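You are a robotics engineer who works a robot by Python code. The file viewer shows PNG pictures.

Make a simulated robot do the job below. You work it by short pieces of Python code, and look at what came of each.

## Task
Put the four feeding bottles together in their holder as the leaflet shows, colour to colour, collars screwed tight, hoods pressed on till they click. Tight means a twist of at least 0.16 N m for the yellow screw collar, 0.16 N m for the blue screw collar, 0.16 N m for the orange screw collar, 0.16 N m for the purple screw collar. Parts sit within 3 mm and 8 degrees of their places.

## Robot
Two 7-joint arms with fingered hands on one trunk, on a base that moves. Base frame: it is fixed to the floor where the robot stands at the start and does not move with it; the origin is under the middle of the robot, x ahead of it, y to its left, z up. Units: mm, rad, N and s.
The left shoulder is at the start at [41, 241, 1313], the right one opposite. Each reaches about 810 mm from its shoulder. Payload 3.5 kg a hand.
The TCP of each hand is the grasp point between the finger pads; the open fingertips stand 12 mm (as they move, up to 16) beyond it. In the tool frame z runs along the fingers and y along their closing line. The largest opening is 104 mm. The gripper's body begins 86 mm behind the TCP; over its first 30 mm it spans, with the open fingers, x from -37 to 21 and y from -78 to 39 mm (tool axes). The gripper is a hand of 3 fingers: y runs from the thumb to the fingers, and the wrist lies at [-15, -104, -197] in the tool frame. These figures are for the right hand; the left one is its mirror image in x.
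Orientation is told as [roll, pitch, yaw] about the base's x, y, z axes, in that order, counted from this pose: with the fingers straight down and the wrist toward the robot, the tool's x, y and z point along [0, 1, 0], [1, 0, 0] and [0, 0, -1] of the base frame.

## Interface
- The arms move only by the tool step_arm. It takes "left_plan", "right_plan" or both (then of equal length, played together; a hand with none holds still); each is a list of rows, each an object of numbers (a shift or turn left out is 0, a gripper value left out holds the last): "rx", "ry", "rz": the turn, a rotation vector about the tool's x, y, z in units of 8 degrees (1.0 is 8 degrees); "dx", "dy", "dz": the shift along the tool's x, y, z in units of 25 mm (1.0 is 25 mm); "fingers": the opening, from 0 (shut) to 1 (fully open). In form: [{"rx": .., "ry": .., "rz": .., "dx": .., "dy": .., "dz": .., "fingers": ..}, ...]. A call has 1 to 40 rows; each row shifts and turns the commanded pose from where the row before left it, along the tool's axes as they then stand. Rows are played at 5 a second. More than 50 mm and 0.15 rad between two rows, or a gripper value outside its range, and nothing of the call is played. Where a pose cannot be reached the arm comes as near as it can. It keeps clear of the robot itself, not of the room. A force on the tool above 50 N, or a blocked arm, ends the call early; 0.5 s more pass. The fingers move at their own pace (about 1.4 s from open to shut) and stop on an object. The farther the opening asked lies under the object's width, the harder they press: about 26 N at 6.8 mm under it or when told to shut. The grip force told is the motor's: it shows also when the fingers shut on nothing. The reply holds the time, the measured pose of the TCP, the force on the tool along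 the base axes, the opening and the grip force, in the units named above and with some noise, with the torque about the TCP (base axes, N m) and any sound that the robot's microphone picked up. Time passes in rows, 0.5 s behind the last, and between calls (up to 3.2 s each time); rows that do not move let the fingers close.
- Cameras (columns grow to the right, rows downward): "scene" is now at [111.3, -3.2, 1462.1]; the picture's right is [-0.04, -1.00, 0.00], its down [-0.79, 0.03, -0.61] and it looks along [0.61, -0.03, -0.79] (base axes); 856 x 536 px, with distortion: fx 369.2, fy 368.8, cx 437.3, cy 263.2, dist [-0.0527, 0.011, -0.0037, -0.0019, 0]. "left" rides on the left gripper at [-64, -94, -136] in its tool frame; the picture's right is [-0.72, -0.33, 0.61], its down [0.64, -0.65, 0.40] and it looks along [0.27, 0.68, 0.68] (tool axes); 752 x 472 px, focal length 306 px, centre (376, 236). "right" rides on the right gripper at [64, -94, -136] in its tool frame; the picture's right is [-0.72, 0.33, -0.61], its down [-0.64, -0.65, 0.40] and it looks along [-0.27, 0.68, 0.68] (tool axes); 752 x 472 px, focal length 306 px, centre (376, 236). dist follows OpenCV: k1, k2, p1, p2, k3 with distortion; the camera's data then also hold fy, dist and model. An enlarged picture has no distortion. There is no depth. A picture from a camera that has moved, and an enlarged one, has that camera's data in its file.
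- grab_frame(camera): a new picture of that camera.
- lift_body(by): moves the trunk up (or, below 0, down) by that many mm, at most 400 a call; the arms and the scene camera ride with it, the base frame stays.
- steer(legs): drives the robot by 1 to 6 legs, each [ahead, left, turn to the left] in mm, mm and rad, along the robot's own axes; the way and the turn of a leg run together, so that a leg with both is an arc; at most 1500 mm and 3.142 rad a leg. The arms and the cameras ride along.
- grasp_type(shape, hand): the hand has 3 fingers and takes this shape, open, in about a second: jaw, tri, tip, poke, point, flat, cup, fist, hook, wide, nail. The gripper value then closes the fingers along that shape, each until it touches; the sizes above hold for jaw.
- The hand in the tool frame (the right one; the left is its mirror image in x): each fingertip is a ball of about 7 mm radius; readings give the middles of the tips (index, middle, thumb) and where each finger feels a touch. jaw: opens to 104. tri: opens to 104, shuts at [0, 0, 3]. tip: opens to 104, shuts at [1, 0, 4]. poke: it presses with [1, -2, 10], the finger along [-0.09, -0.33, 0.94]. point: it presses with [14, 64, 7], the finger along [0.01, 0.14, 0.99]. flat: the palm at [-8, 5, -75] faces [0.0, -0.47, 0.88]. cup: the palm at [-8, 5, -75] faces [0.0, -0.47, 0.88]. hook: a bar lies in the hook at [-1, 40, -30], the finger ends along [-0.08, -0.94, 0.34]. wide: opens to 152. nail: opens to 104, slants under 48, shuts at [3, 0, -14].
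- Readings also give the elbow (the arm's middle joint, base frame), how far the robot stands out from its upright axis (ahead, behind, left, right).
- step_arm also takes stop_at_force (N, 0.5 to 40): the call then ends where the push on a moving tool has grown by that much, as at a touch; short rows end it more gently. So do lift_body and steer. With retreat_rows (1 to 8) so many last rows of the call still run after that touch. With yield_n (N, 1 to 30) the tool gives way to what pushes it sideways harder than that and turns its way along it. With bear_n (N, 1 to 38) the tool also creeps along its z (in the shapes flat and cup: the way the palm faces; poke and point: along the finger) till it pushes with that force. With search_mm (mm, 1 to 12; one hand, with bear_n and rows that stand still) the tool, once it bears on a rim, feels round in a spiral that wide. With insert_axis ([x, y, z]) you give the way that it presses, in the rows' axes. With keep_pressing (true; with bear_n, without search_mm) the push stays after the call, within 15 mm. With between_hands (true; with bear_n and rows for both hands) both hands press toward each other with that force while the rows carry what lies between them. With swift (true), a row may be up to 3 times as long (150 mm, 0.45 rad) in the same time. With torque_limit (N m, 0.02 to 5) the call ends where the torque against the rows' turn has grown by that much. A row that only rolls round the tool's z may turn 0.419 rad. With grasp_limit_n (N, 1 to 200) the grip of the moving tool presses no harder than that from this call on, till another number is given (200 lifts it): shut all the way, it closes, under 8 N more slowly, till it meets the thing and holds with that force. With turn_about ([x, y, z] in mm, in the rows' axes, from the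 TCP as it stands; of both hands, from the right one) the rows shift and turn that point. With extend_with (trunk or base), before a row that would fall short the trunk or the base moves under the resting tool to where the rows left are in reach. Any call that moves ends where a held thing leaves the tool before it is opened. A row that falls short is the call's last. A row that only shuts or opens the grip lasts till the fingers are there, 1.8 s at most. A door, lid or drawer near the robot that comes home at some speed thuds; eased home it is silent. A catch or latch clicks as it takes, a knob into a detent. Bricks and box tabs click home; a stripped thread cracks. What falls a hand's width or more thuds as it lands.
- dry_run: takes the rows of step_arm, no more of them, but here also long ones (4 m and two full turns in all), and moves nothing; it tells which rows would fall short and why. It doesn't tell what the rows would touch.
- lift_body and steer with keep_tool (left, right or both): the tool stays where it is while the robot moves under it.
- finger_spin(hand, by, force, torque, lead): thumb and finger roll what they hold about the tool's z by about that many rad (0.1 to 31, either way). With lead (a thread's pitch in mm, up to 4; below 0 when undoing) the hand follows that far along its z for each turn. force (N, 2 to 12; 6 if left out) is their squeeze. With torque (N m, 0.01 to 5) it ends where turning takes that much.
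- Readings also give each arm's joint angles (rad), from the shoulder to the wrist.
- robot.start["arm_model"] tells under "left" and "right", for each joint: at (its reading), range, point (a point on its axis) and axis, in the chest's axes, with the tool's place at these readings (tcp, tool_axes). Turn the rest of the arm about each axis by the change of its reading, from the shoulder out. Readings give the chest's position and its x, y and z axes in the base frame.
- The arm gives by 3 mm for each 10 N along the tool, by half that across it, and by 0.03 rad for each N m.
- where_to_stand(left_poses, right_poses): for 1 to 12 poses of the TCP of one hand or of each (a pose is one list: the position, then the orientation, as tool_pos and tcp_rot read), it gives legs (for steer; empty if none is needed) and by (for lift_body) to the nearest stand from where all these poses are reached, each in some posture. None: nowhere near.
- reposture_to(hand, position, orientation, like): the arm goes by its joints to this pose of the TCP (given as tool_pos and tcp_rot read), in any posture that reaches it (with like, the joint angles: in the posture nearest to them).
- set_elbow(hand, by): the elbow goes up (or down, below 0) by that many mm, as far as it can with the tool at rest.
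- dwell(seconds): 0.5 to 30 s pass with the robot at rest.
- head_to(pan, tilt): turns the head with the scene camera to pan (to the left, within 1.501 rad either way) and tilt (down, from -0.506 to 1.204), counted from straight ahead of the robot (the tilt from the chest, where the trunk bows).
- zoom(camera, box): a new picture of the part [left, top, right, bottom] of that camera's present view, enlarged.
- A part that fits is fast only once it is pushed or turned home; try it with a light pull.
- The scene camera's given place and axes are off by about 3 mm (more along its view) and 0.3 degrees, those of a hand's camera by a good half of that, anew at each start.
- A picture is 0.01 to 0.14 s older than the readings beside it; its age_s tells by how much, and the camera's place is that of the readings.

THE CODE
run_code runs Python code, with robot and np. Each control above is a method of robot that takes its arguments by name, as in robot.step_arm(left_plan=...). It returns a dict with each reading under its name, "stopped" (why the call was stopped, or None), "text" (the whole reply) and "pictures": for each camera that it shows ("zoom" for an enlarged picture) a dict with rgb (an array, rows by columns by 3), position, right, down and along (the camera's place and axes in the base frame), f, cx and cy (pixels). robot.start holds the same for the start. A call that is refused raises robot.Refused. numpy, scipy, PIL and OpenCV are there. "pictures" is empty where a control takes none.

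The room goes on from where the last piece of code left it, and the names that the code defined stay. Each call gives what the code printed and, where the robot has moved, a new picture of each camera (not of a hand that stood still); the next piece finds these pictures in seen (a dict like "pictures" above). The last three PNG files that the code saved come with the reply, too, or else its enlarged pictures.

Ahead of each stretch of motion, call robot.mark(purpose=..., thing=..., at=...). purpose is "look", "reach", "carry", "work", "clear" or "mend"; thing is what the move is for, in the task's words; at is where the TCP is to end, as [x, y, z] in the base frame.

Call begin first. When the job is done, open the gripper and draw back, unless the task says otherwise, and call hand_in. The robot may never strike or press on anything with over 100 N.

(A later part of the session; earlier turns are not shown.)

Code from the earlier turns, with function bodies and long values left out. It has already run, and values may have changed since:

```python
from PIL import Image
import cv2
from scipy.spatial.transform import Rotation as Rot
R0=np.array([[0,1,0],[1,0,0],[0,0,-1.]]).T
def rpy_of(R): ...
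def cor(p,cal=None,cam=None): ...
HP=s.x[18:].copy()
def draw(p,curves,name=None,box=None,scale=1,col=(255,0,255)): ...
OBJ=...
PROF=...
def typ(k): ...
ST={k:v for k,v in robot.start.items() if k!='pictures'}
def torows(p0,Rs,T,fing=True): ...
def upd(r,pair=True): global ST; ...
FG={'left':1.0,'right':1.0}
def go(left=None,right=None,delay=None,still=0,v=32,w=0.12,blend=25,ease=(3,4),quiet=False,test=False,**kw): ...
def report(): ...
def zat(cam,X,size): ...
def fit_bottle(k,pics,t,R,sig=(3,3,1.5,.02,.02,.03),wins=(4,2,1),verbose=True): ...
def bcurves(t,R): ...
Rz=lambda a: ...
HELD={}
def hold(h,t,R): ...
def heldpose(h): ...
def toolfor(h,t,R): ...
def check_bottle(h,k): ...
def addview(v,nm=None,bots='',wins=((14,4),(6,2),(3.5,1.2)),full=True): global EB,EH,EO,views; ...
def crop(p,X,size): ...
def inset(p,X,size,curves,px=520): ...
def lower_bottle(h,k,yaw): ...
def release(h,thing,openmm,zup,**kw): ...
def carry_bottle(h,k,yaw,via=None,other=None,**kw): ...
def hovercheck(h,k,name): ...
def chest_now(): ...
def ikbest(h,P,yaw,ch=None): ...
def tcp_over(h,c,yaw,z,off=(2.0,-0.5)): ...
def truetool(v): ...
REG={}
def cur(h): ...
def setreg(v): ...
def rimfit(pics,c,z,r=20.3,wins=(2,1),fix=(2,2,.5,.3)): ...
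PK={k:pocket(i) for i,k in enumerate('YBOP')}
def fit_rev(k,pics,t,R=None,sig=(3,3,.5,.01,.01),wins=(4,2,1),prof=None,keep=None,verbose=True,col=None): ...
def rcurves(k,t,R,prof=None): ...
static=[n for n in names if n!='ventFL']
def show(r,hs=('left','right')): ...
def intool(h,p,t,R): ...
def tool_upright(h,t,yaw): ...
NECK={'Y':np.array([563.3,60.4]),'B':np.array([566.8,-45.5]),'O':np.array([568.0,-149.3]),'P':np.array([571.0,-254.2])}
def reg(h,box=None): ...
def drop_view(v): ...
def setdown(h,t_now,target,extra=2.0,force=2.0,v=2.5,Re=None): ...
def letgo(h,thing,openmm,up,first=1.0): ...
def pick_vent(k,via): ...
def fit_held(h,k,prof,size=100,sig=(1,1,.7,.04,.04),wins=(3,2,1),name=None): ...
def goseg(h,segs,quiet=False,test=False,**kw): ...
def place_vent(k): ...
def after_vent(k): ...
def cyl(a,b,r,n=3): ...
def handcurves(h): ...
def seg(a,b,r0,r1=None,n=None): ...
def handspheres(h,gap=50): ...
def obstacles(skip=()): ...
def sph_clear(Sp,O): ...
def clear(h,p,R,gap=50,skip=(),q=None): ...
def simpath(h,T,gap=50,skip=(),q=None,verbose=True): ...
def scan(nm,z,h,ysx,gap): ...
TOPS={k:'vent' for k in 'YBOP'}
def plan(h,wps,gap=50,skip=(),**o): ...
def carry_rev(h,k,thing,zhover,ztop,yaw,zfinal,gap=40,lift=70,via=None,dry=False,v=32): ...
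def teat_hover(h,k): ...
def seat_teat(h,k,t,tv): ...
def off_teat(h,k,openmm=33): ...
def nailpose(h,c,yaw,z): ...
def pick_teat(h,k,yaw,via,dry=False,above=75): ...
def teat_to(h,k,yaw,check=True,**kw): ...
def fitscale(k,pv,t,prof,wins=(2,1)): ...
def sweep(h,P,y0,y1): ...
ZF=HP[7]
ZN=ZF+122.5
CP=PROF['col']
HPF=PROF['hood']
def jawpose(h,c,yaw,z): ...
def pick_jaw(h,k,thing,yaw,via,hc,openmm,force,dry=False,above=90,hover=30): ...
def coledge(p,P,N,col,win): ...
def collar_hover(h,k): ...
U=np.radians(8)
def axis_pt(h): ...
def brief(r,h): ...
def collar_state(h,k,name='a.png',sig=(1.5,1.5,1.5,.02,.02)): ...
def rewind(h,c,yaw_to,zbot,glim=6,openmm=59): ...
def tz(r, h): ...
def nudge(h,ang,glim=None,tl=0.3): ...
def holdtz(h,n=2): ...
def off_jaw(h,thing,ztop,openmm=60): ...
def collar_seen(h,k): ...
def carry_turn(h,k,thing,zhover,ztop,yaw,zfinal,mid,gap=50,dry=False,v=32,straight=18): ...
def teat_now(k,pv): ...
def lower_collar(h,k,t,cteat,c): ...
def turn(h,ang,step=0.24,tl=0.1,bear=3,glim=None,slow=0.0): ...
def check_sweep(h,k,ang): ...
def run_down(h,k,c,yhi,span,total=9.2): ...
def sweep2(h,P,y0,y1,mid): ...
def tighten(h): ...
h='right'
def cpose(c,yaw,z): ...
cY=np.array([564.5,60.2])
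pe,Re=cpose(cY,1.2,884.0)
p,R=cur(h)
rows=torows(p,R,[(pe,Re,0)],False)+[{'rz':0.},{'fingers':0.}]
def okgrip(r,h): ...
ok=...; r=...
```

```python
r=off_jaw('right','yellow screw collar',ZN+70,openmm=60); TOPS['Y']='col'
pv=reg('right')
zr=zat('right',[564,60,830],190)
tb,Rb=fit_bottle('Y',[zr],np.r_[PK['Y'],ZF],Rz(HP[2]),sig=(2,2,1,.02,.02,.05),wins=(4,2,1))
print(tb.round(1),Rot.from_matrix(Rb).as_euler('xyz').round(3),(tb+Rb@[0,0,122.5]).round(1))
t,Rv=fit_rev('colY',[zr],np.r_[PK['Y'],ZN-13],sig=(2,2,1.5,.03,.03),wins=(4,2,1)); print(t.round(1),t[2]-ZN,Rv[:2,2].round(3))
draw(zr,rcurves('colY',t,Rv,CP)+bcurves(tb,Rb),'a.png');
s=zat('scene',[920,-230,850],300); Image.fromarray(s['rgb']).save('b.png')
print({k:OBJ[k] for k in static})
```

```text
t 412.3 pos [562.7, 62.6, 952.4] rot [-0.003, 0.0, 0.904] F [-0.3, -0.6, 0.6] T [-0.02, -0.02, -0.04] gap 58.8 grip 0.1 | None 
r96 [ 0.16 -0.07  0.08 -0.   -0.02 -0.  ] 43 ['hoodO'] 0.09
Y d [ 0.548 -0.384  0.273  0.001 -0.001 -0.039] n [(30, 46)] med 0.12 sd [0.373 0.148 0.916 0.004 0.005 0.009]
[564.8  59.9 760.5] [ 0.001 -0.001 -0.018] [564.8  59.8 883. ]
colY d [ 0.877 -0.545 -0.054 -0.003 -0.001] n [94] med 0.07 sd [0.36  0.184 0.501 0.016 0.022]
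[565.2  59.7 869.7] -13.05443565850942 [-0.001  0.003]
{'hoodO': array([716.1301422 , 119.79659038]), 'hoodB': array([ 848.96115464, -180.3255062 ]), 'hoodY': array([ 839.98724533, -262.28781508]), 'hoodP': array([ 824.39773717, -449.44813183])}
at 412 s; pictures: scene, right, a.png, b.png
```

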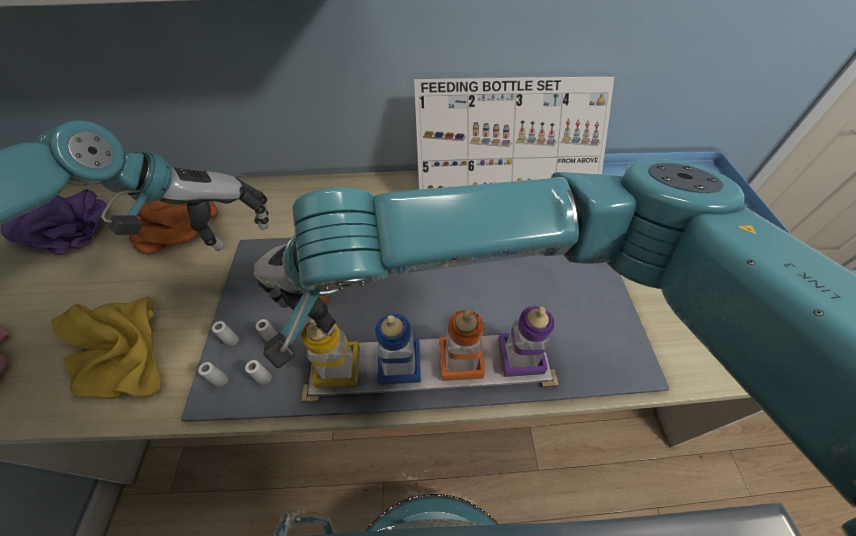

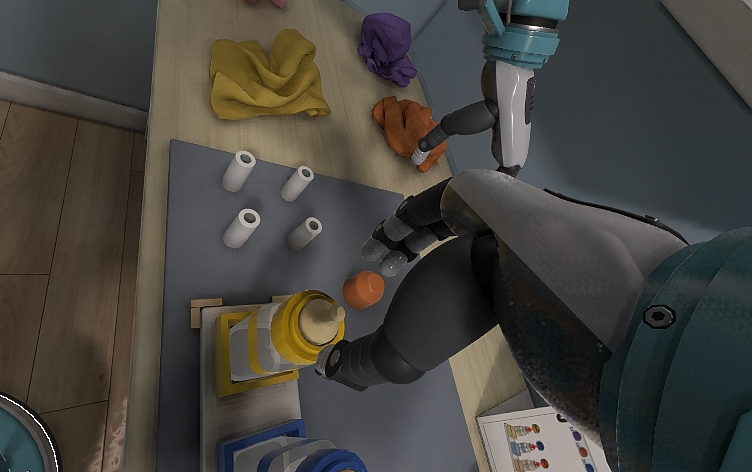

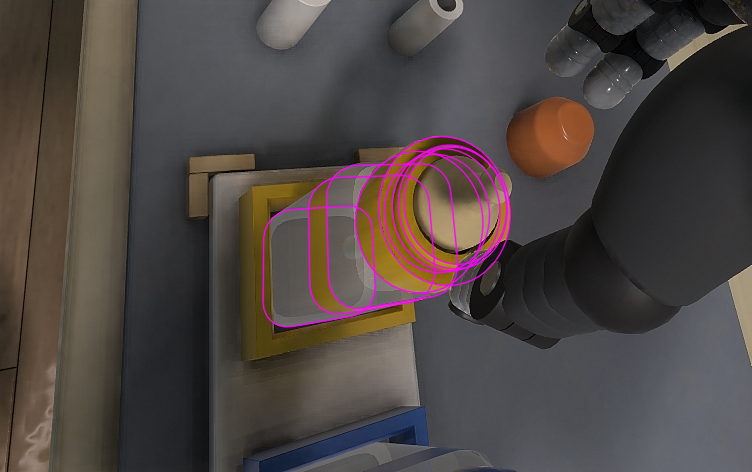

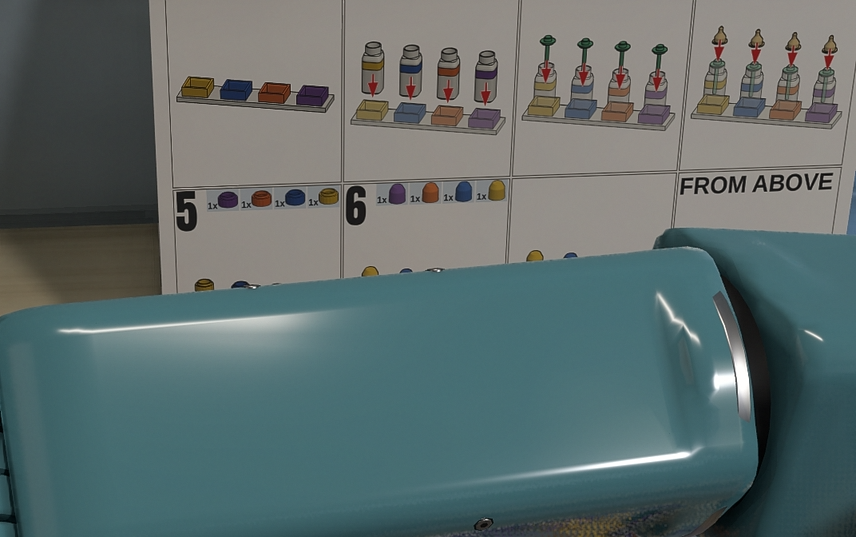

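```python
NECK['Y']=np.array([565.0,59.8])
sc=cor(dict(robot.grab_frame(camera='scene')['pictures']['scene'],cam='scene')) if False else None
S=seen['scene']
def ray(p,uv):
    K=np.array([[369.2,0,437.3],[0,368.8,263.2],[0,0,1]]); d=np.array([-0.0527,0.011,-0.0037,-0.0019,0])
    x=cv2.undistortPoints(np.array(uv,float).reshape(-1,1,2),K,d).reshape(-1,2)
    return np.array([p['along']+a*np.array(p['right'])+b*np.array(p['down']) for a,b in x])
o=np.array(S['position']); D=ray(S,[(420,222),(598,215),(415,79),(613,77)])
Bt=[o+d*(747-o[2])/d[2] for d in D[:2]]; print(np.round(Bt)); w=np.linalg.norm(Bt[0]-Bt[1])
for z in (880,900,920,940,960,980,1000):
    Tp=[o+d*(z-o[2])/d[2] for d in D[2:]]; print(z,np.round(Tp).tolist(),round(np.linalg.norm(Tp[0]-Tp[1])),round(w))
```

```text
[[ 913.  -80.  747.]
 [ 919. -501.  747.]]
880 [[1323.0, -77.0, 880.0], [1322.0, -629.0, 880.0]] 552 421
900 [[1281.0, -78.0, 900.0], [1280.0, -607.0, 900.0]] 529 421
920 [[1240.0, -79.0, 920.0], [1239.0, -585.0, 920.0]] 506 421
940 [[1198.0, -79.0, 940.0], [1197.0, -563.0, 940.0]] 483 421
960 [[1156.0, -80.0, 960.0], [1156.0, -541.0, 960.0]] 461 421
980 [[1115.0, -81.0, 980.0], [1114.0, -518.0, 980.0]] 438 421
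1000 [[1073.0, -81.0, 1000.0], [1073.0, -496.0, 1000.0]] 415 421
at 412 s; pictures: none, as the robot has not moved
```

```python
print(PROF[typ('hoodY')])
for yaw in (0.2,0.5,0.8):
    print(yaw); pick_jaw('right','hoodY','yellow hood',yaw,[([640,35,960],None,None)],19,58,12,dry=True,above=110,hover=50)
```

```text
[[23.86306858  0.        ]
 [22.55289    30.99497086]
 [14.54613815 44.50827387]]
0.2
right ik err 0.2 elbow [ 503. -398. 1076.] q [ 1.2   0.32 -1.48  0.8   0.94 -0.61  0.53] {'wrist': (115, 'P'), 'cuff': (135, 'leaflet'), 'cam': (114, 'P'), 'palm': (54, 'leaflet'), 'thumb': (28, 'Y'), 'fing': (21, 'leaflet'), 'fore': (87, 'P')}
19 every row is in reach
0.5
right ik err 0.1 elbow [ 505. -389. 1075.] q [ 1.19  0.29 -1.39  0.64  1.41 -0.57 -0.24] {'wrist': (135, 'P'), 'cuff': (123, 'leaflet'), 'cam': (100, 'P'), 'palm': (54, 'leaflet'), 'thumb': (28, 'Y'), 'fing': (23, 'leaflet'), 'fore': (98, 'P')}
19 every row is in reach
0.8
right ik err 5.5 elbow [ 517. -338. 1086.] q [ 1.22  0.12 -1.19  0.2   1.78 -0.76 -1.09] {'wrist': (133, 'leaflet'), 'cuff': (107, 'leaflet'), 'cam': (106, 'P'), 'palm': (55, 'leaflet'), 'thumb': (28, 'Y'), 'fing': (15, 'hoodB'), 'fore': (98, 'P')}
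19 right hand would fall short: row 18 (row 18: the arm is stretched; short by 8.0 mm and 0.0 rad; the last pose is in reach with the trunk moved by -100.0 mm; with extend_with the robot looks for a place from which the rows are in reach)
at 412 s; pictures: scene
```

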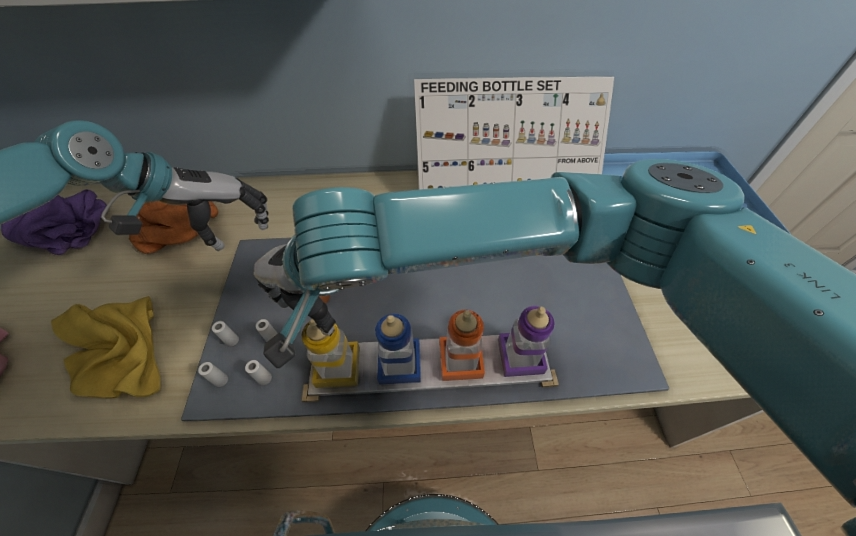

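```python
ok=pick_jaw('right','hoodY','yellow hood',0.3,[([640,35,960],None,None)],19,58,12,above=110,hover=42); print(ok, ST.get('right_touch'))
```

```text
right ik err 0.3 elbow [ 503. -398. 1076.] q [ 1.2   0.32 -1.46  0.76  1.08 -0.57  0.3 ] {'wrist': (120, 'P'), 'cuff': (131, 'leaflet'), 'cam': (108, 'P'), 'palm': (54, 'leaflet'), 'thumb': (28, 'Y'), 'fing': (21, 'leaflet'), 'fore': (92, 'P')}
19 every row is in reach
t 416.4 stopped: None 
  right tool_pos: [841.5, -260.0, 813.4]; tcp_rot: [0.003, -0.007, 0.295]; contact_force: [-0.5, 0.2, 1.1]; wrist_torque: [-0.01, 0.03, 0.01]; finger_gap: 59.0; grip_force: 0.1; fingertips: [[6.1, 36.1, 3.8], [-10.9, 36.2, 3.8], [-0.3, -37.9, 2.4]]; joint angles: [1.262, 0.396, -1.475, 0.927, 1.042, -0.661, 0.407]; elbow: [505.1, -419.9, 1097.7]
r97 [-0.76 -0.54 -0.01  0.02 -0.03  0.02] 0 ['hoodB', 'hoodY'] 0.05
hoodY d [-0.019  0.052  0.049  0.002  0.   ] n [96] med 0.05 sd [0.142 0.128 0.187 0.006 0.006]
hover [ 1.3  0.6 42.8]
before grip [-1.1  0.7 22.5]
t 419.9 stopped: None 
  right tool_pos: [839.2, -261.0, 770.4]; tcp_rot: [-0.003, 0.007, 0.305]; contact_force: [-0.5, -0.6, 0.2]; mean force: [0.13, -0.09, 0.41]; wrist_torque: [0.03, -0.01, 0.02]; finger_gap: 40.0; grip_force: 12.2; fingertips: [[6.4, 25.8, 4.4], [-10.6, 26.6, 4.0], [0.0, -29.3, 2.6]]; touch: [[5.0, 20.8, 3.6], [-8.6, 21.0, 3.7], [-0.8, -24.3, 2.4]]; joint angles: [1.197, 0.309, -1.459, 0.742, 1.096, -0.574, 0.274]; elbow: [504.1, -394.5, 1076.9]
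hoodY d [-0.775 -0.793  0.035  0.004  0.003] n [59] med 0.06 sd [0.338 0.207 0.566 0.012 0.017]
in tool [-1.64 -0.26 22.43] tilt [ 0.002 -0.004]
True [[5.0, 20.8, 3.6], [-8.6, 21.0, 3.7], [-0.8, -24.3, 2.4]]
at 420 s; pictures: scene, right, a.png
```

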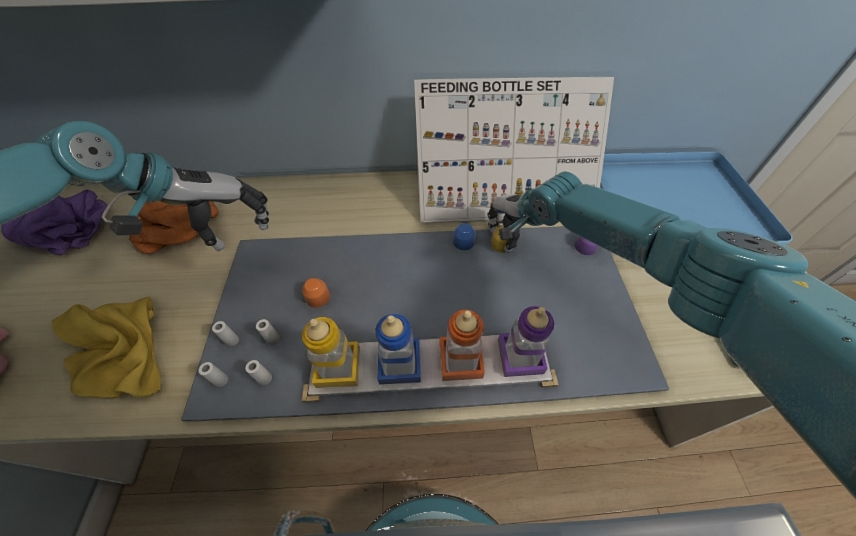

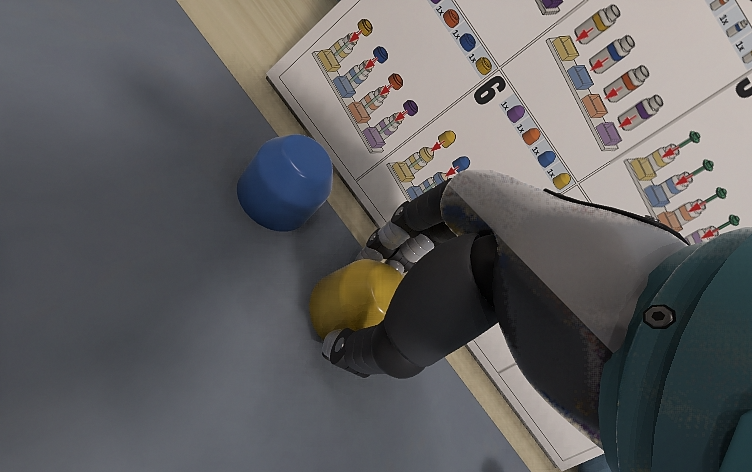

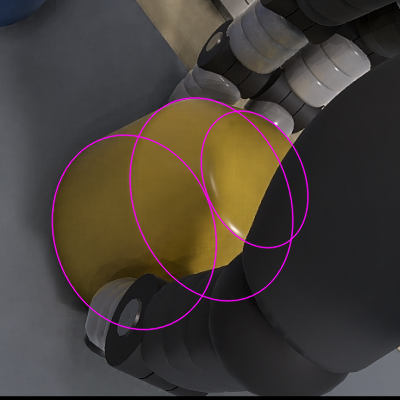

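```python
h='right'
def hood_hover(h,k):
    fit_held(h,'hood'+k,HPF,size=90,sig=(1,1,1,.03,.03),wins=(3,2,1),name='a.png'); pv=reg(h); t,Rv=heldpose(h)
    zr=zat(h,np.r_[NECK[k],ZN-30],170)
    tb,Rb=fit_bottle(k,[zr],np.r_[NECK[k],ZF],Rz(HP[2]),sig=(1,1,.2,.005,.005,.04),wins=(2,1),verbose=False); nb=tb+Rb@[0,0,122.5]
    tc,Rc=fit_rev('col'+k,[zr],np.r_[nb[:2],ZN-13],sig=(1,1,.3,.005,.005),wins=(2,1),keep=lambda pc,P:np.asarray(P)[:,2]<19)
    th,Rh=fit_rev('hood'+k,[zr],t,Rv,prof=HPF,sig=(1,1,.5,.01,.01),wins=(2,1))
    print('neck',nb.round(1),'collar',tc.round(1),'hood(kin)',t.round(1),'hood(seen)',th.round(1),'above rim',round(th[2]-ZN,1),'tilt',Rv[:2,2].round(3))
    draw(zr,rcurves('col'+k,tc,Rc,CP)+rcurves('hood'+k,th,Rh,HPF)+bcurves(tb,Rb),'b.png')
    return th,tc,nb
r=carry_turn(h,'Y','yellow hood',ZN+26,ZN+64,0.4,ZN+6.5,[(780,-190,900),(650,10,972)],gap=48,straight=50)
if r is not None and not r['stopped']: th,tc,nb=hood_hover(h,'Y')
```

```text
right ik err 0.2 elbow [ 522. -267. 1120.] q [ 1.37 -0.11 -1.59  1.73  0.62 -1.55  1.42] {'wrist': (125, 'P'), 'cuff': (133, 'leaflet'), 'cam': (109, 'P'), 'palm': (56, 'leaflet'), 'thumb': (60, 'B'), 'fing': (29, 'leaflet'), 'fore': (98, 'P')}
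22 every row is in reach
part clears 26 Y
t 424.7 stopped: None 
  right tool_pos: [565.1, 63.3, 929.5]; tcp_rot: [-0.009, 0.0, 0.399]; contact_force: [-0.8, -0.2, -0.5]; wrist_torque: [-0.01, 0.01, 0.02]; finger_gap: 38.4; grip_force: 12.6; fingertips: [[6.8, 24.8, 4.1], [-10.6, 26.6, 4.0], [0.0, -29.3, 2.6]]; touch: [[5.1, 21.3, 4.1], [-10.4, 21.5, 4.0], [-2.2, -25.4, 4.0]]; joint angles: [1.356, -0.122, -1.59, 1.721, 0.607, -1.553, 1.415]; elbow: [521.9, -267.9, 1116.6]
hoodY d [-0.036 -0.599 -0.102 -0.012  0.007] n [35] med 0.07 sd [0.788 0.198 0.772 0.01  0.023]
in tool [-2.17 -0.52 22.54] tilt [0.004 0.013]
r98 [-0.58  0.2   0.42 -0.02 -0.01  0.04] 47 ['hoodO'] 0.08
Traceback (most recent call last):
  File "code123", line 13, in <module>
    if r is not None and not r['stopped']: th,tc,nb=hood_hover(h,'Y')
                                                    ~~~~~~~~~~^^^^^^^
  File "code123", line 7, in hood_hover
    tc,Rc=fit_rev('col'+k,[zr],np.r_[nb[:2],ZN-13],sig=(1,1,.3,.005,.005),wins=(2,1),keep=lambda pc,P:np.asarray(P)[:,2]<19)
          ~~~~~~~^^^^^^^^^^^^^^^^^^^^^^^^^^^^^^^^^^^^^^^^^^^^^^^^^^^^^^^^^^^^^^^^^^^^^^^^^^^^^^^^^^^^^^^^^^^^^^^^^^^^^^^^^^^
  File "code45", line 11, in fit_rev
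    if keep is not None: ok&=keep(pc,Pp)
                             ~~~~^^^^^^^
  File "code123", line 7, in <lambda>
    tc,Rc=fit_rev('col'+k,[zr],np.r_[nb[:2],ZN-13],sig=(1,1,.3,.005,.005),wins=(2,1),keep=lambda pc,P:np.asarray(P)[:,2]<19)
                                                                                                      ~~~~~~~~~~~~~^^^^^
IndexError: index 2 is out of bounds for axis 1 with size 2
at 425 s; pictures: scene, right, a.png
```

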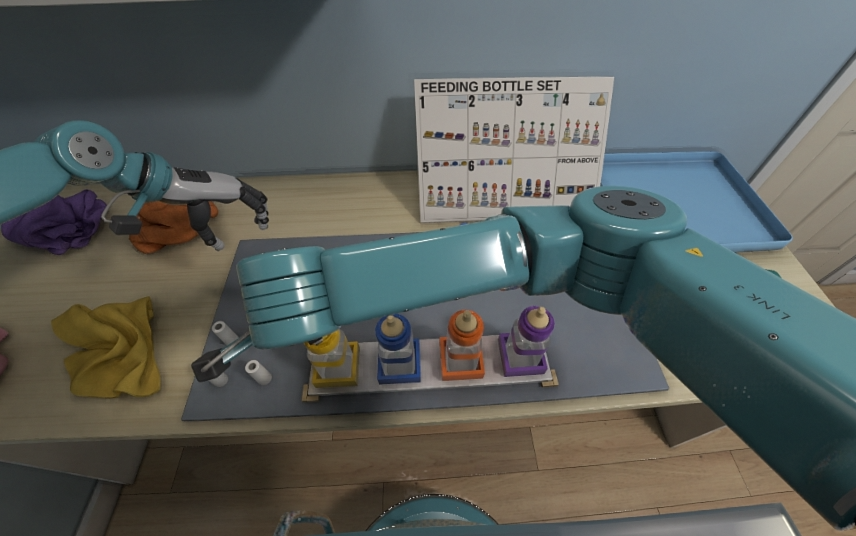

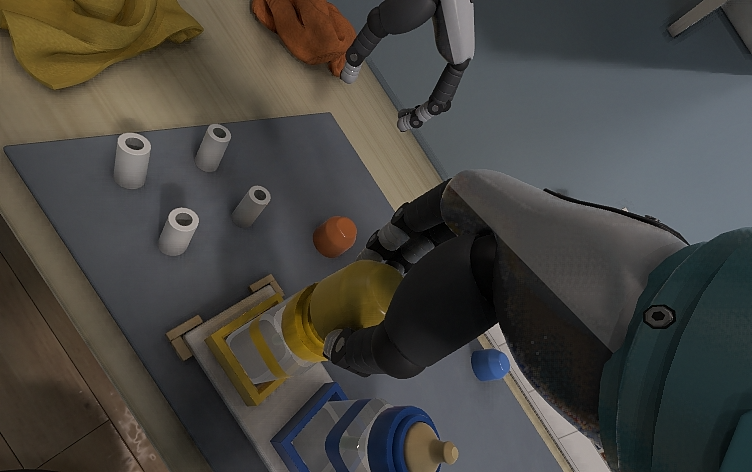

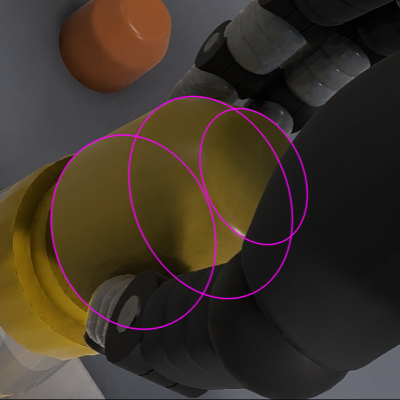

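```python
def hood_hover(h,k):
    fit_held(h,'hood'+k,HPF,size=90,sig=(1,1,1,.03,.03),wins=(3,2,1),name='a.png'); pv=reg(h); t,Rv=heldpose(h)
    zr=zat(h,np.r_[NECK[k],ZN-30],170)
    tb,Rb=fit_bottle(k,[zr],np.r_[NECK[k],ZF],Rz(HP[2]),sig=(1,1,.2,.005,.005,.04),wins=(2,1),verbose=False); nb=tb+Rb@[0,0,122.5]
    tc,Rc=fit_rev('col'+k,[zr],np.r_[nb[:2],ZN-13],sig=(1,1,.3,.005,.005),wins=(2,1))
    th,Rh=fit_rev('hood'+k,[zr],t,Rv,prof=HPF,sig=(1,1,.5,.01,.01),wins=(2,1))
    print('neck',nb.round(1),'collar',tc.round(1),'hood(kin)',t.round(1),'hood(seen)',th.round(1),'above rim',round(th[2]-ZN,1),'tilt',Rv[:2,2].round(3))
    draw(zr,rcurves('col'+k,tc,Rc,CP)+rcurves('hood'+k,th,Rh,HPF)+bcurves(tb,Rb),'b.png')
    return th,tc,nb
th,tc,nb=hood_hover(h,'Y')
```

```text
hoodY d [-0.051 -0.043 -0.084 -0.002  0.005] n [35] med 0.04 sd [0.788 0.193 0.77  0.01  0.023]
in tool [-2.19 -0.59 22.62] tilt [0.008 0.015]
r99 [-0.56  0.21  0.43 -0.01 -0.01  0.03] 50 ['hoodO'] 0.08
colY d [ 0.352 -0.029  0.04  -0.     0.   ] n [64] med 0.08 sd [0.167 0.124 0.291 0.005 0.005]
hoodY d [ 0.588 -0.043  0.14  -0.     0.002] n [36] med 0.08 sd [0.532 0.161 0.448 0.007 0.01 ]
neck [565.5  59.9 882.8] collar [565.8  59.8 869.8] hood(kin) [565.7  60.6 907.1] hood(seen) [566.3  60.6 907.3] above rim 24.5 tilt [0.009 0.015]
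at 425 s; pictures: a.png, b.png
```

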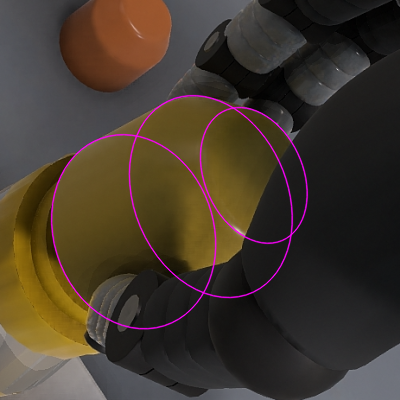

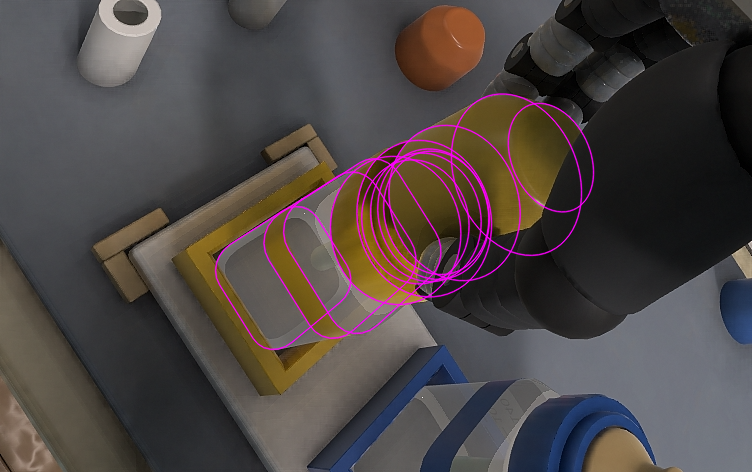

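```python
def hood_lower(h,k,th,tc,force=3):
    y=rpy_of(cur(h)[1])[2]; t,Rv=heldpose(h); tgt=np.r_[tc[:2]+(t-th)[:2]*0.6,ZN+6.5]
    pe,Re=tool_upright(h,tgt,y); p,R=cur(h)
    r=go(**{h:[(np.r_[pe[:2],p[2]-7],Re,None),(pe-[0,0,1],None,None)]},v=3,blend=1,ease=(0,0),stop_at_force=force,quiet=True); REG.pop(h,None); brief(r,h)
    t,Rv=heldpose(h); print('hood',t.round(1),'above rim',round(t[2]-ZN,1),'tilt',Rv[:2,2].round(3)); return r
r=hood_lower(h,'Y',th,tc)
z=zat(h,np.r_[NECK['Y'],ZN+10],90); Image.fromarray(z['rgb']).save('a.png')
```

```text
t 426.9 stopped: stopped in row 7 (right hand): the force on the tool changed by as much as was asked; the commanded pose now lies on the row's line, as far along as the tool got 
  right tool_pos: [566.0, 64.0, 912.8]; tcp_rot: [0.005, -0.01, 0.399]; contact_force: [-0.4, 0.6, 1.6]; wrist_torque: [-0.02, 0.01, 0.03]; finger_gap: 38.4; grip_force: 12.6; fingertips: [[6.8, 24.8, 4.1], [-10.7, 25.2, 4.6], [0.0, -29.3, 2.6]]; touch: [[4.6, 21.0, 4.2], [-9.6, 21.3, 3.3], [-2.5, -25.4, 3.0]]; joint angles: [1.312, -0.108, -1.611, 1.719, 0.552, -1.524, 1.422]; elbow: [519.3, -269.7, 1101.7]
t 426.9 pos [566.0, 64.0, 912.8] rot [0.005, -0.01, 0.399] F [-0.4, 0.6, 1.6] T [-0.02, 0.01, 0.03] gap 38.4 grip 12.6 | stopped in row 7 (right hand): the force on the tool changed by as much as was asked; the commanded pose now lies on the row's line, as far along as the tool got 
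hood [566.2  60.9 890.5] above rim 7.8 tilt [ 0.002 -0.001]
at 427 s; pictures: scene, right, a.png
```

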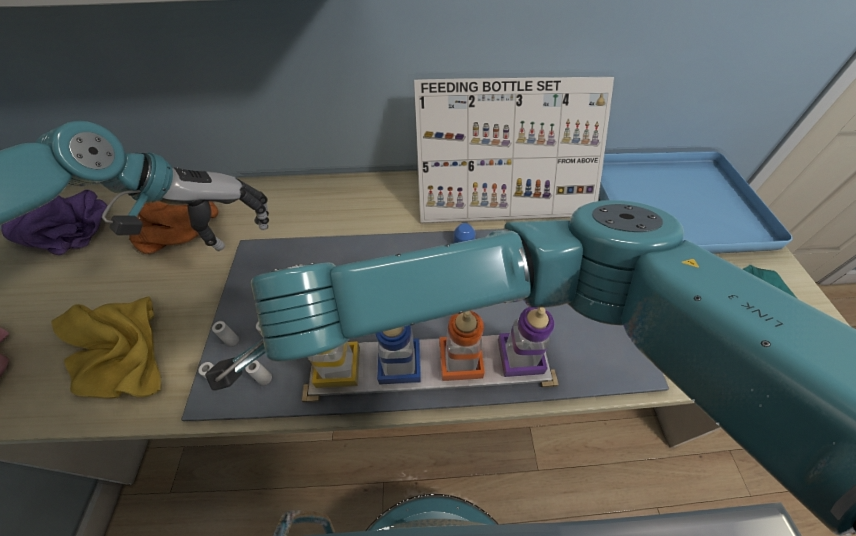

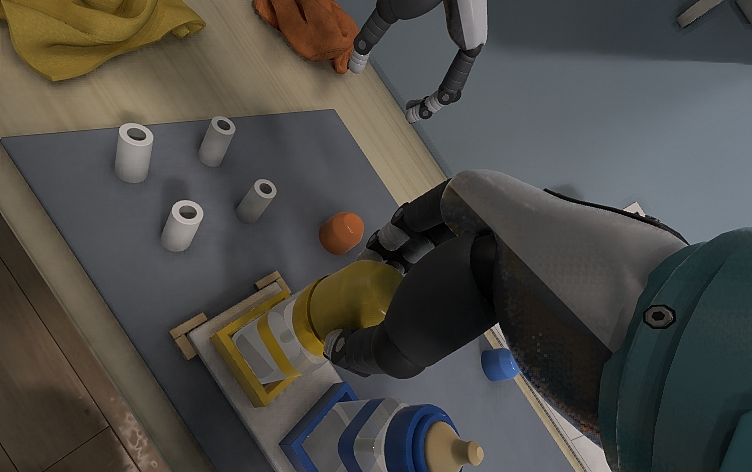

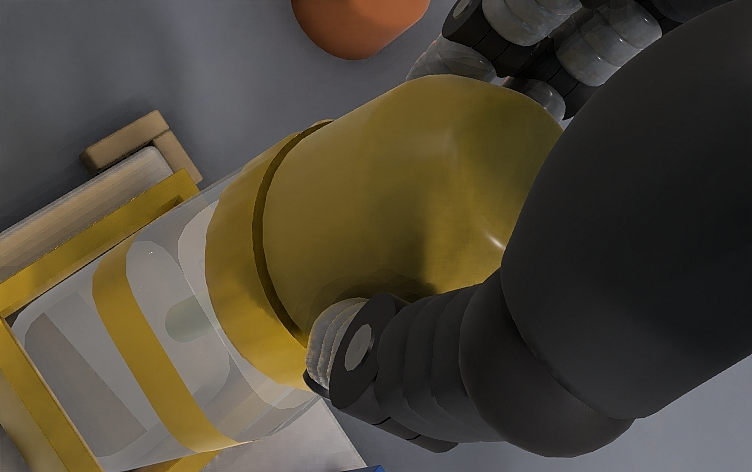

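```python
p,R=cur(h)
robot.mark(purpose='work',thing='yellow hood',at=(p-[0,0,2]).round().tolist())
r=robot.step_arm(right_plan=[{'fingers':0.}]+[{'dz':1.2/25}]*6,grasp_limit_n=20,stop_at_force=18); upd(r); REG.pop(h,None); brief(r,h); print(r['right_fingertips'],r.get('right_touch'))
fit_held(h,'hoodY',HPF,size=90,sig=(1,1,2,.03,.03),wins=(3,2,1),name='b.png')
t,Rv=heldpose(h); print('hood',t.round(1),'above rim',round(t[2]-ZN,1),'tilt',Rv[:2,2].round(3))
z=zat(h,np.r_[NECK['Y'],ZN+10],90); Image.fromarray(z['rgb']).save('a.png')
```

```text
t 428.8 pos [564.0, 62.8, 910.2] rot [0.005, -0.014, 0.399] F [-1.1, -0.5, 10.6] T [-0.04, 0.08, 0.01] gap 38.0 grip 20.1 | None ['heard: snap']
[[5.9, 23.4, 3.8], [-10.6, 25.0, 2.7], [0.0, -29.1, 2.7]] [[5.0, 19.9, 4.1], [-10.0, 20.6, 3.5], [-1.0, -25.4, 3.6]]
hoodY d [0.026 0.26  0.942 0.022 0.019] n [36] med 0.16 sd [0.886 0.265 1.023 0.012 0.026]
in tool [-1.96 -0.45 21.68] tilt [ 0.02  -0.025]
hood [564.7  60.3 889.3] above rim 6.5 tilt [ 0.02  -0.025]
at 429 s; pictures: scene, b.png, a.png
```

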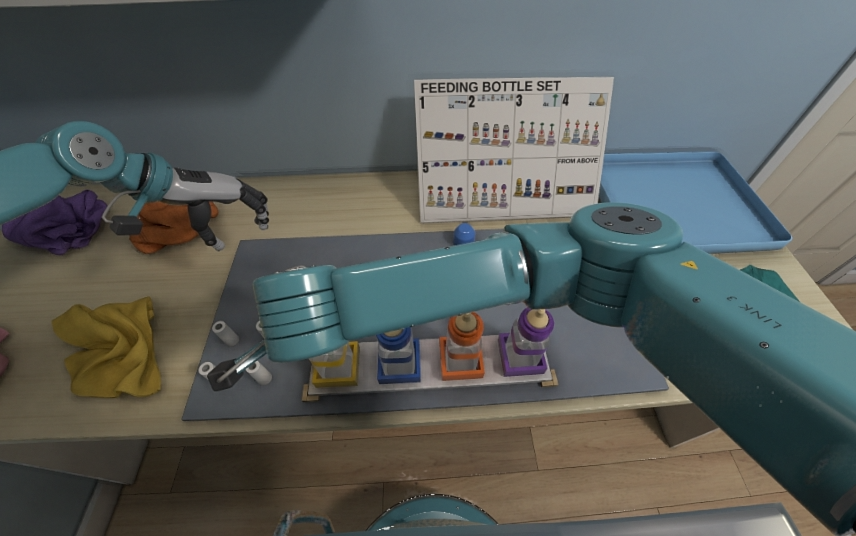

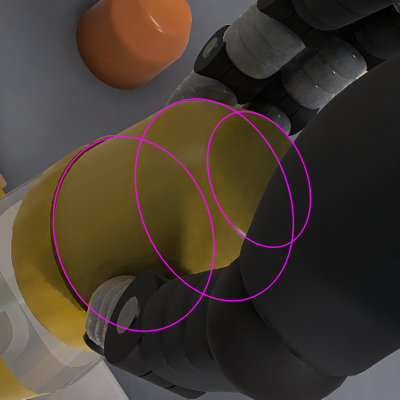

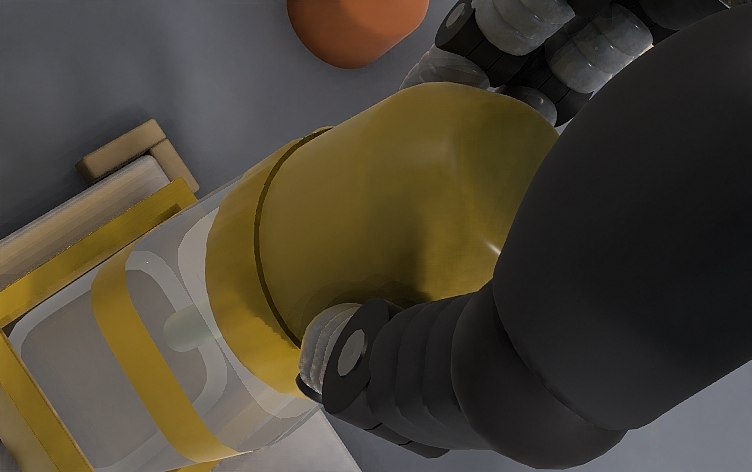

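```python
def pull(h,k,mm):
    z0=ST[h+'_tool_pos'][2]
    r=robot.step_arm(**{h+'_plan':[{'dz':-mm/3/25}]*3}); upd(r); REG.pop(h,None); brief(r,h)
    pv=reg(h); t,Rv=heldpose(h); zr=zat(h,np.r_[NECK[k],ZN-10],130)
    tc,Rc=fit_rev('col'+k,[zr],t-[0,0,19.5],sig=(.5,.5,3,.01,.01),wins=(3,2,1),keep=None)
    print('hood above rim',round(t[2]-ZN,1),'collar',(tc-[0,0,ZN]).round(1))
    z=zat(h,t+[0,0,3.5],90); Image.fromarray(z['rgb']).save('a.png'); return t
t=pull(h,'Y',7.5)
```

```text
t 429.8 pos [564.3, 62.7, 911.0] rot [0.001, -0.008, 0.399] F [-1.0, -0.3, -1.3] T [0.0, 0.01, -0.02] gap 38.0 grip 20.1 | None 
r100 [-1.09 -0.95  0.43 -0.01 -0.01  0.07] 61 ['hoodO'] 0.08
colY d [-2.670e-01 -1.646e+00  7.350e-01  9.000e-03 -1.000e-03] n [57] med 0.13 sd [0.373 0.169 0.742 0.009 0.01 ]
hood above rim 7.2 collar [565.1  57.8 -11.5]
at 430 s; pictures: scene, a.png
```

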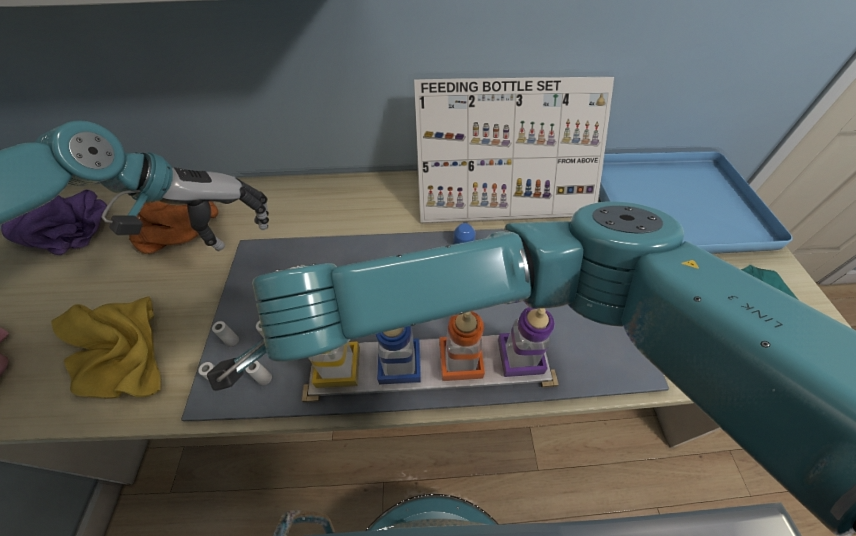

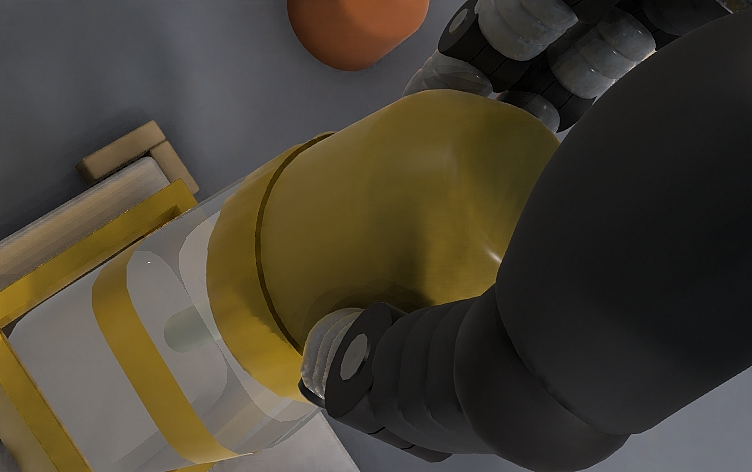

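```python
t=pull(h,'Y',3)
```

```text
t 430.8 pos [566.2, 61.1, 915.3] rot [0.003, -0.01, 0.399] F [0.1, 0.0, -1.1] T [-0.03, 0.01, -0.01] gap 38.0 grip 20.5 | None 
r101 [-0.49  0.14  1.05 -0.07  0.03  0.06] 54 ['hoodO'] 0.07
colY d [-0.238 -0.443  0.188  0.003 -0.001] n [57] med 0.09 sd [0.388 0.163 0.796 0.009 0.01 ]
hood above rim 11.1 collar [565.4  58.7  -8.2]
at 431 s; pictures: scene, right, a.png
```

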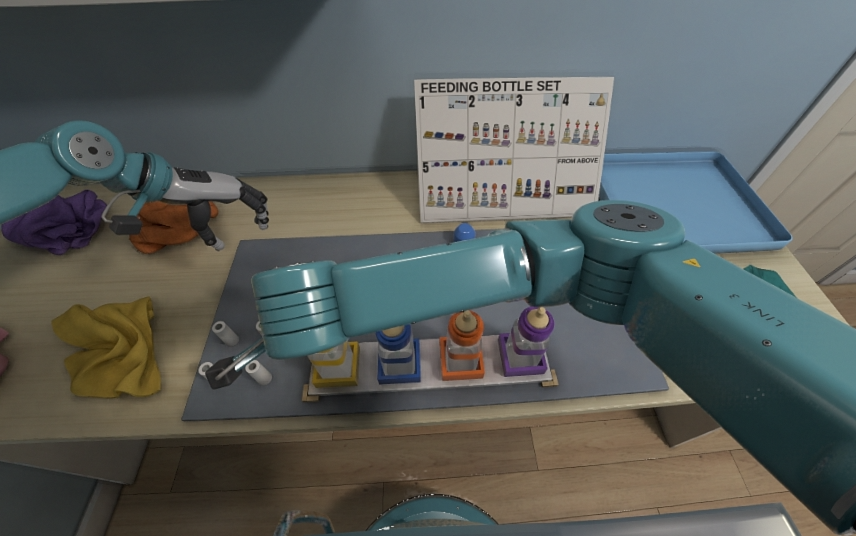

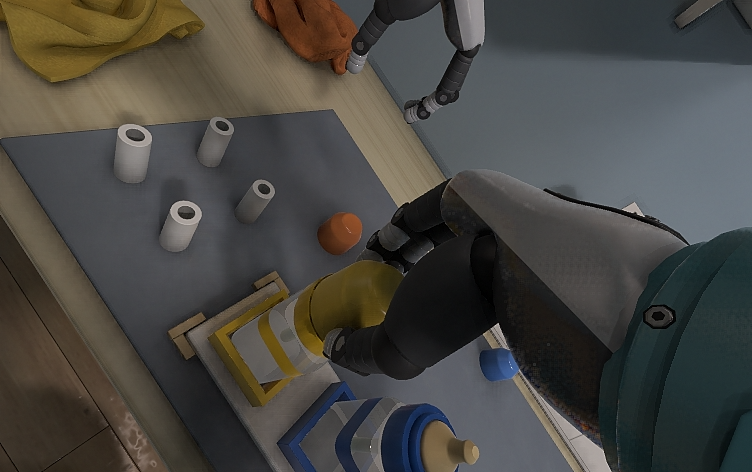

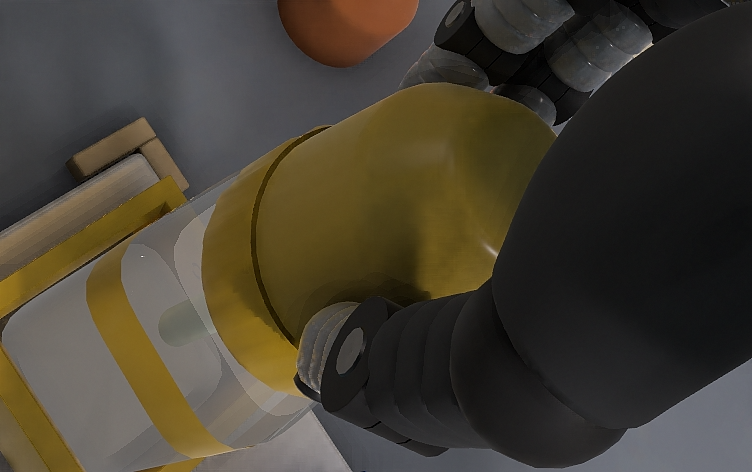

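```python
def hood_finish(h,k,thing,t):
    d=t[2]-(ZN+6.5)+3.0; n=int(np.ceil(d/2))
    r=robot.step_arm(**{h+'_plan':[{'dz':float(d/n/25)}]*n},stop_at_force=3); upd(r); REG.pop(h,None); brief(r,h)
    t,Rv=heldpose(h); print('hood above rim',round(t[2]-ZN,1))
    if t[2]-ZN>8.5: return False
    off_jaw(h,thing,ZN+78,openmm=58); TOPS[k]='hood'
    pv=reg(h); zr=zat(h,np.r_[NECK[k],ZN-20],200)
    tb,Rb=fit_bottle(k,[zr],np.r_[NECK[k],ZF],Rz(HP[2]),sig=(2,2,1,.02,.02,.05),wins=(4,2,1),verbose=False)
    th,Rh=fit_rev('hood'+k,[zr],tb+Rb@[0,0,129],Rb,prof=HPF,sig=(1,1,1.5,.02,.02),wins=(3,2,1))
    print('bottle',tb.round(1),Rot.from_matrix(Rb).as_euler('xyz').round(3),'hood',th.round(1),round(th[2]-ZN,1),Rh[:2,2].round(3))
    draw(zr,rcurves('hood'+k,th,Rh,HPF)+bcurves(tb,Rb),'a.png'); return True
print(hood_finish(h,'Y','yellow hood',t))
for yaw in (0.0,0.2,0.4):
    print(yaw); pick_jaw('right','hoodB','blue hood',yaw,[([640,35,965],None,None)],19,58,12,dry=True,above=110,hover=42)
```

```text
t 432.4 pos [564.8, 62.4, 911.1] rot [0.003, -0.01, 0.399] F [-1.3, -0.5, 1.5] T [0.01, 0.01, 0.0] gap 38.0 grip 20.4 | stopped in row 4 (right hand): the force on the tool changed by as much as was asked; the commanded pose now lies on the row's line, as far along as the tool got 
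hood above rim 6.7
t 434.6 pos [565.6, 62.3, 960.8] rot [0.003, -0.01, 0.399] F [-0.2, 0.3, 0.8] T [-0.01, -0.02, -0.02] gap 56.9 grip 0.1 | None 
r102 [-0.2   0.4  -0.01 -0.04 -0.01  0.02] 55 ['hoodO'] 0.08
hoodY d [-0.1    0.257  1.028  0.013  0.005] n [64] med 0.08 sd [0.702 0.293 0.788 0.012 0.013]
bottle [566.   60.4 760.5] [-0.    -0.003 -0.008] hood [565.6  60.7 890.5] 7.8 [ 0.003 -0.012]
True
0.0
right ik err 0.2 elbow [ 509. -297. 1078.] q [ 1.2  -0.02 -1.43  0.46  0.72 -0.68  0.82] {'wrist': (122, 'O'), 'cuff': (130, 'leaflet'), 'cam': (129, 'Y'), 'palm': (46, 'leaflet'), 'thumb': (11, 'Y'), 'fing': (12, 'leaflet'), 'fore': (61, 'P')}
17 every row is in reach
0.2
right ik err 0.2 elbow [ 510. -309. 1077.] q [ 1.2   0.02 -1.41  0.47  0.91 -0.6   0.48] {'wrist': (122, 'P'), 'cuff': (126, 'leaflet'), 'cam': (122, 'O'), 'palm': (45, 'leaflet'), 'thumb': (11, 'Y'), 'fing': (12, 'leaflet'), 'fore': (62, 'P')}
17 every row is in reach
0.4
right ik err 0.3 elbow [ 511. -299. 1081.] q [ 1.21 -0.02 -1.34  0.33  1.23 -0.55 -0.07] {'wrist': (127, 'P'), 'cuff': (119, 'leaflet'), 'cam': (114, 'O'), 'palm': (45, 'leaflet'), 'thumb': (11, 'Y'), 'fing': (13, 'leaflet'), 'fore': (66, 'P')}
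17 every row is in reach
at 435 s; pictures: scene, right, a.png
```

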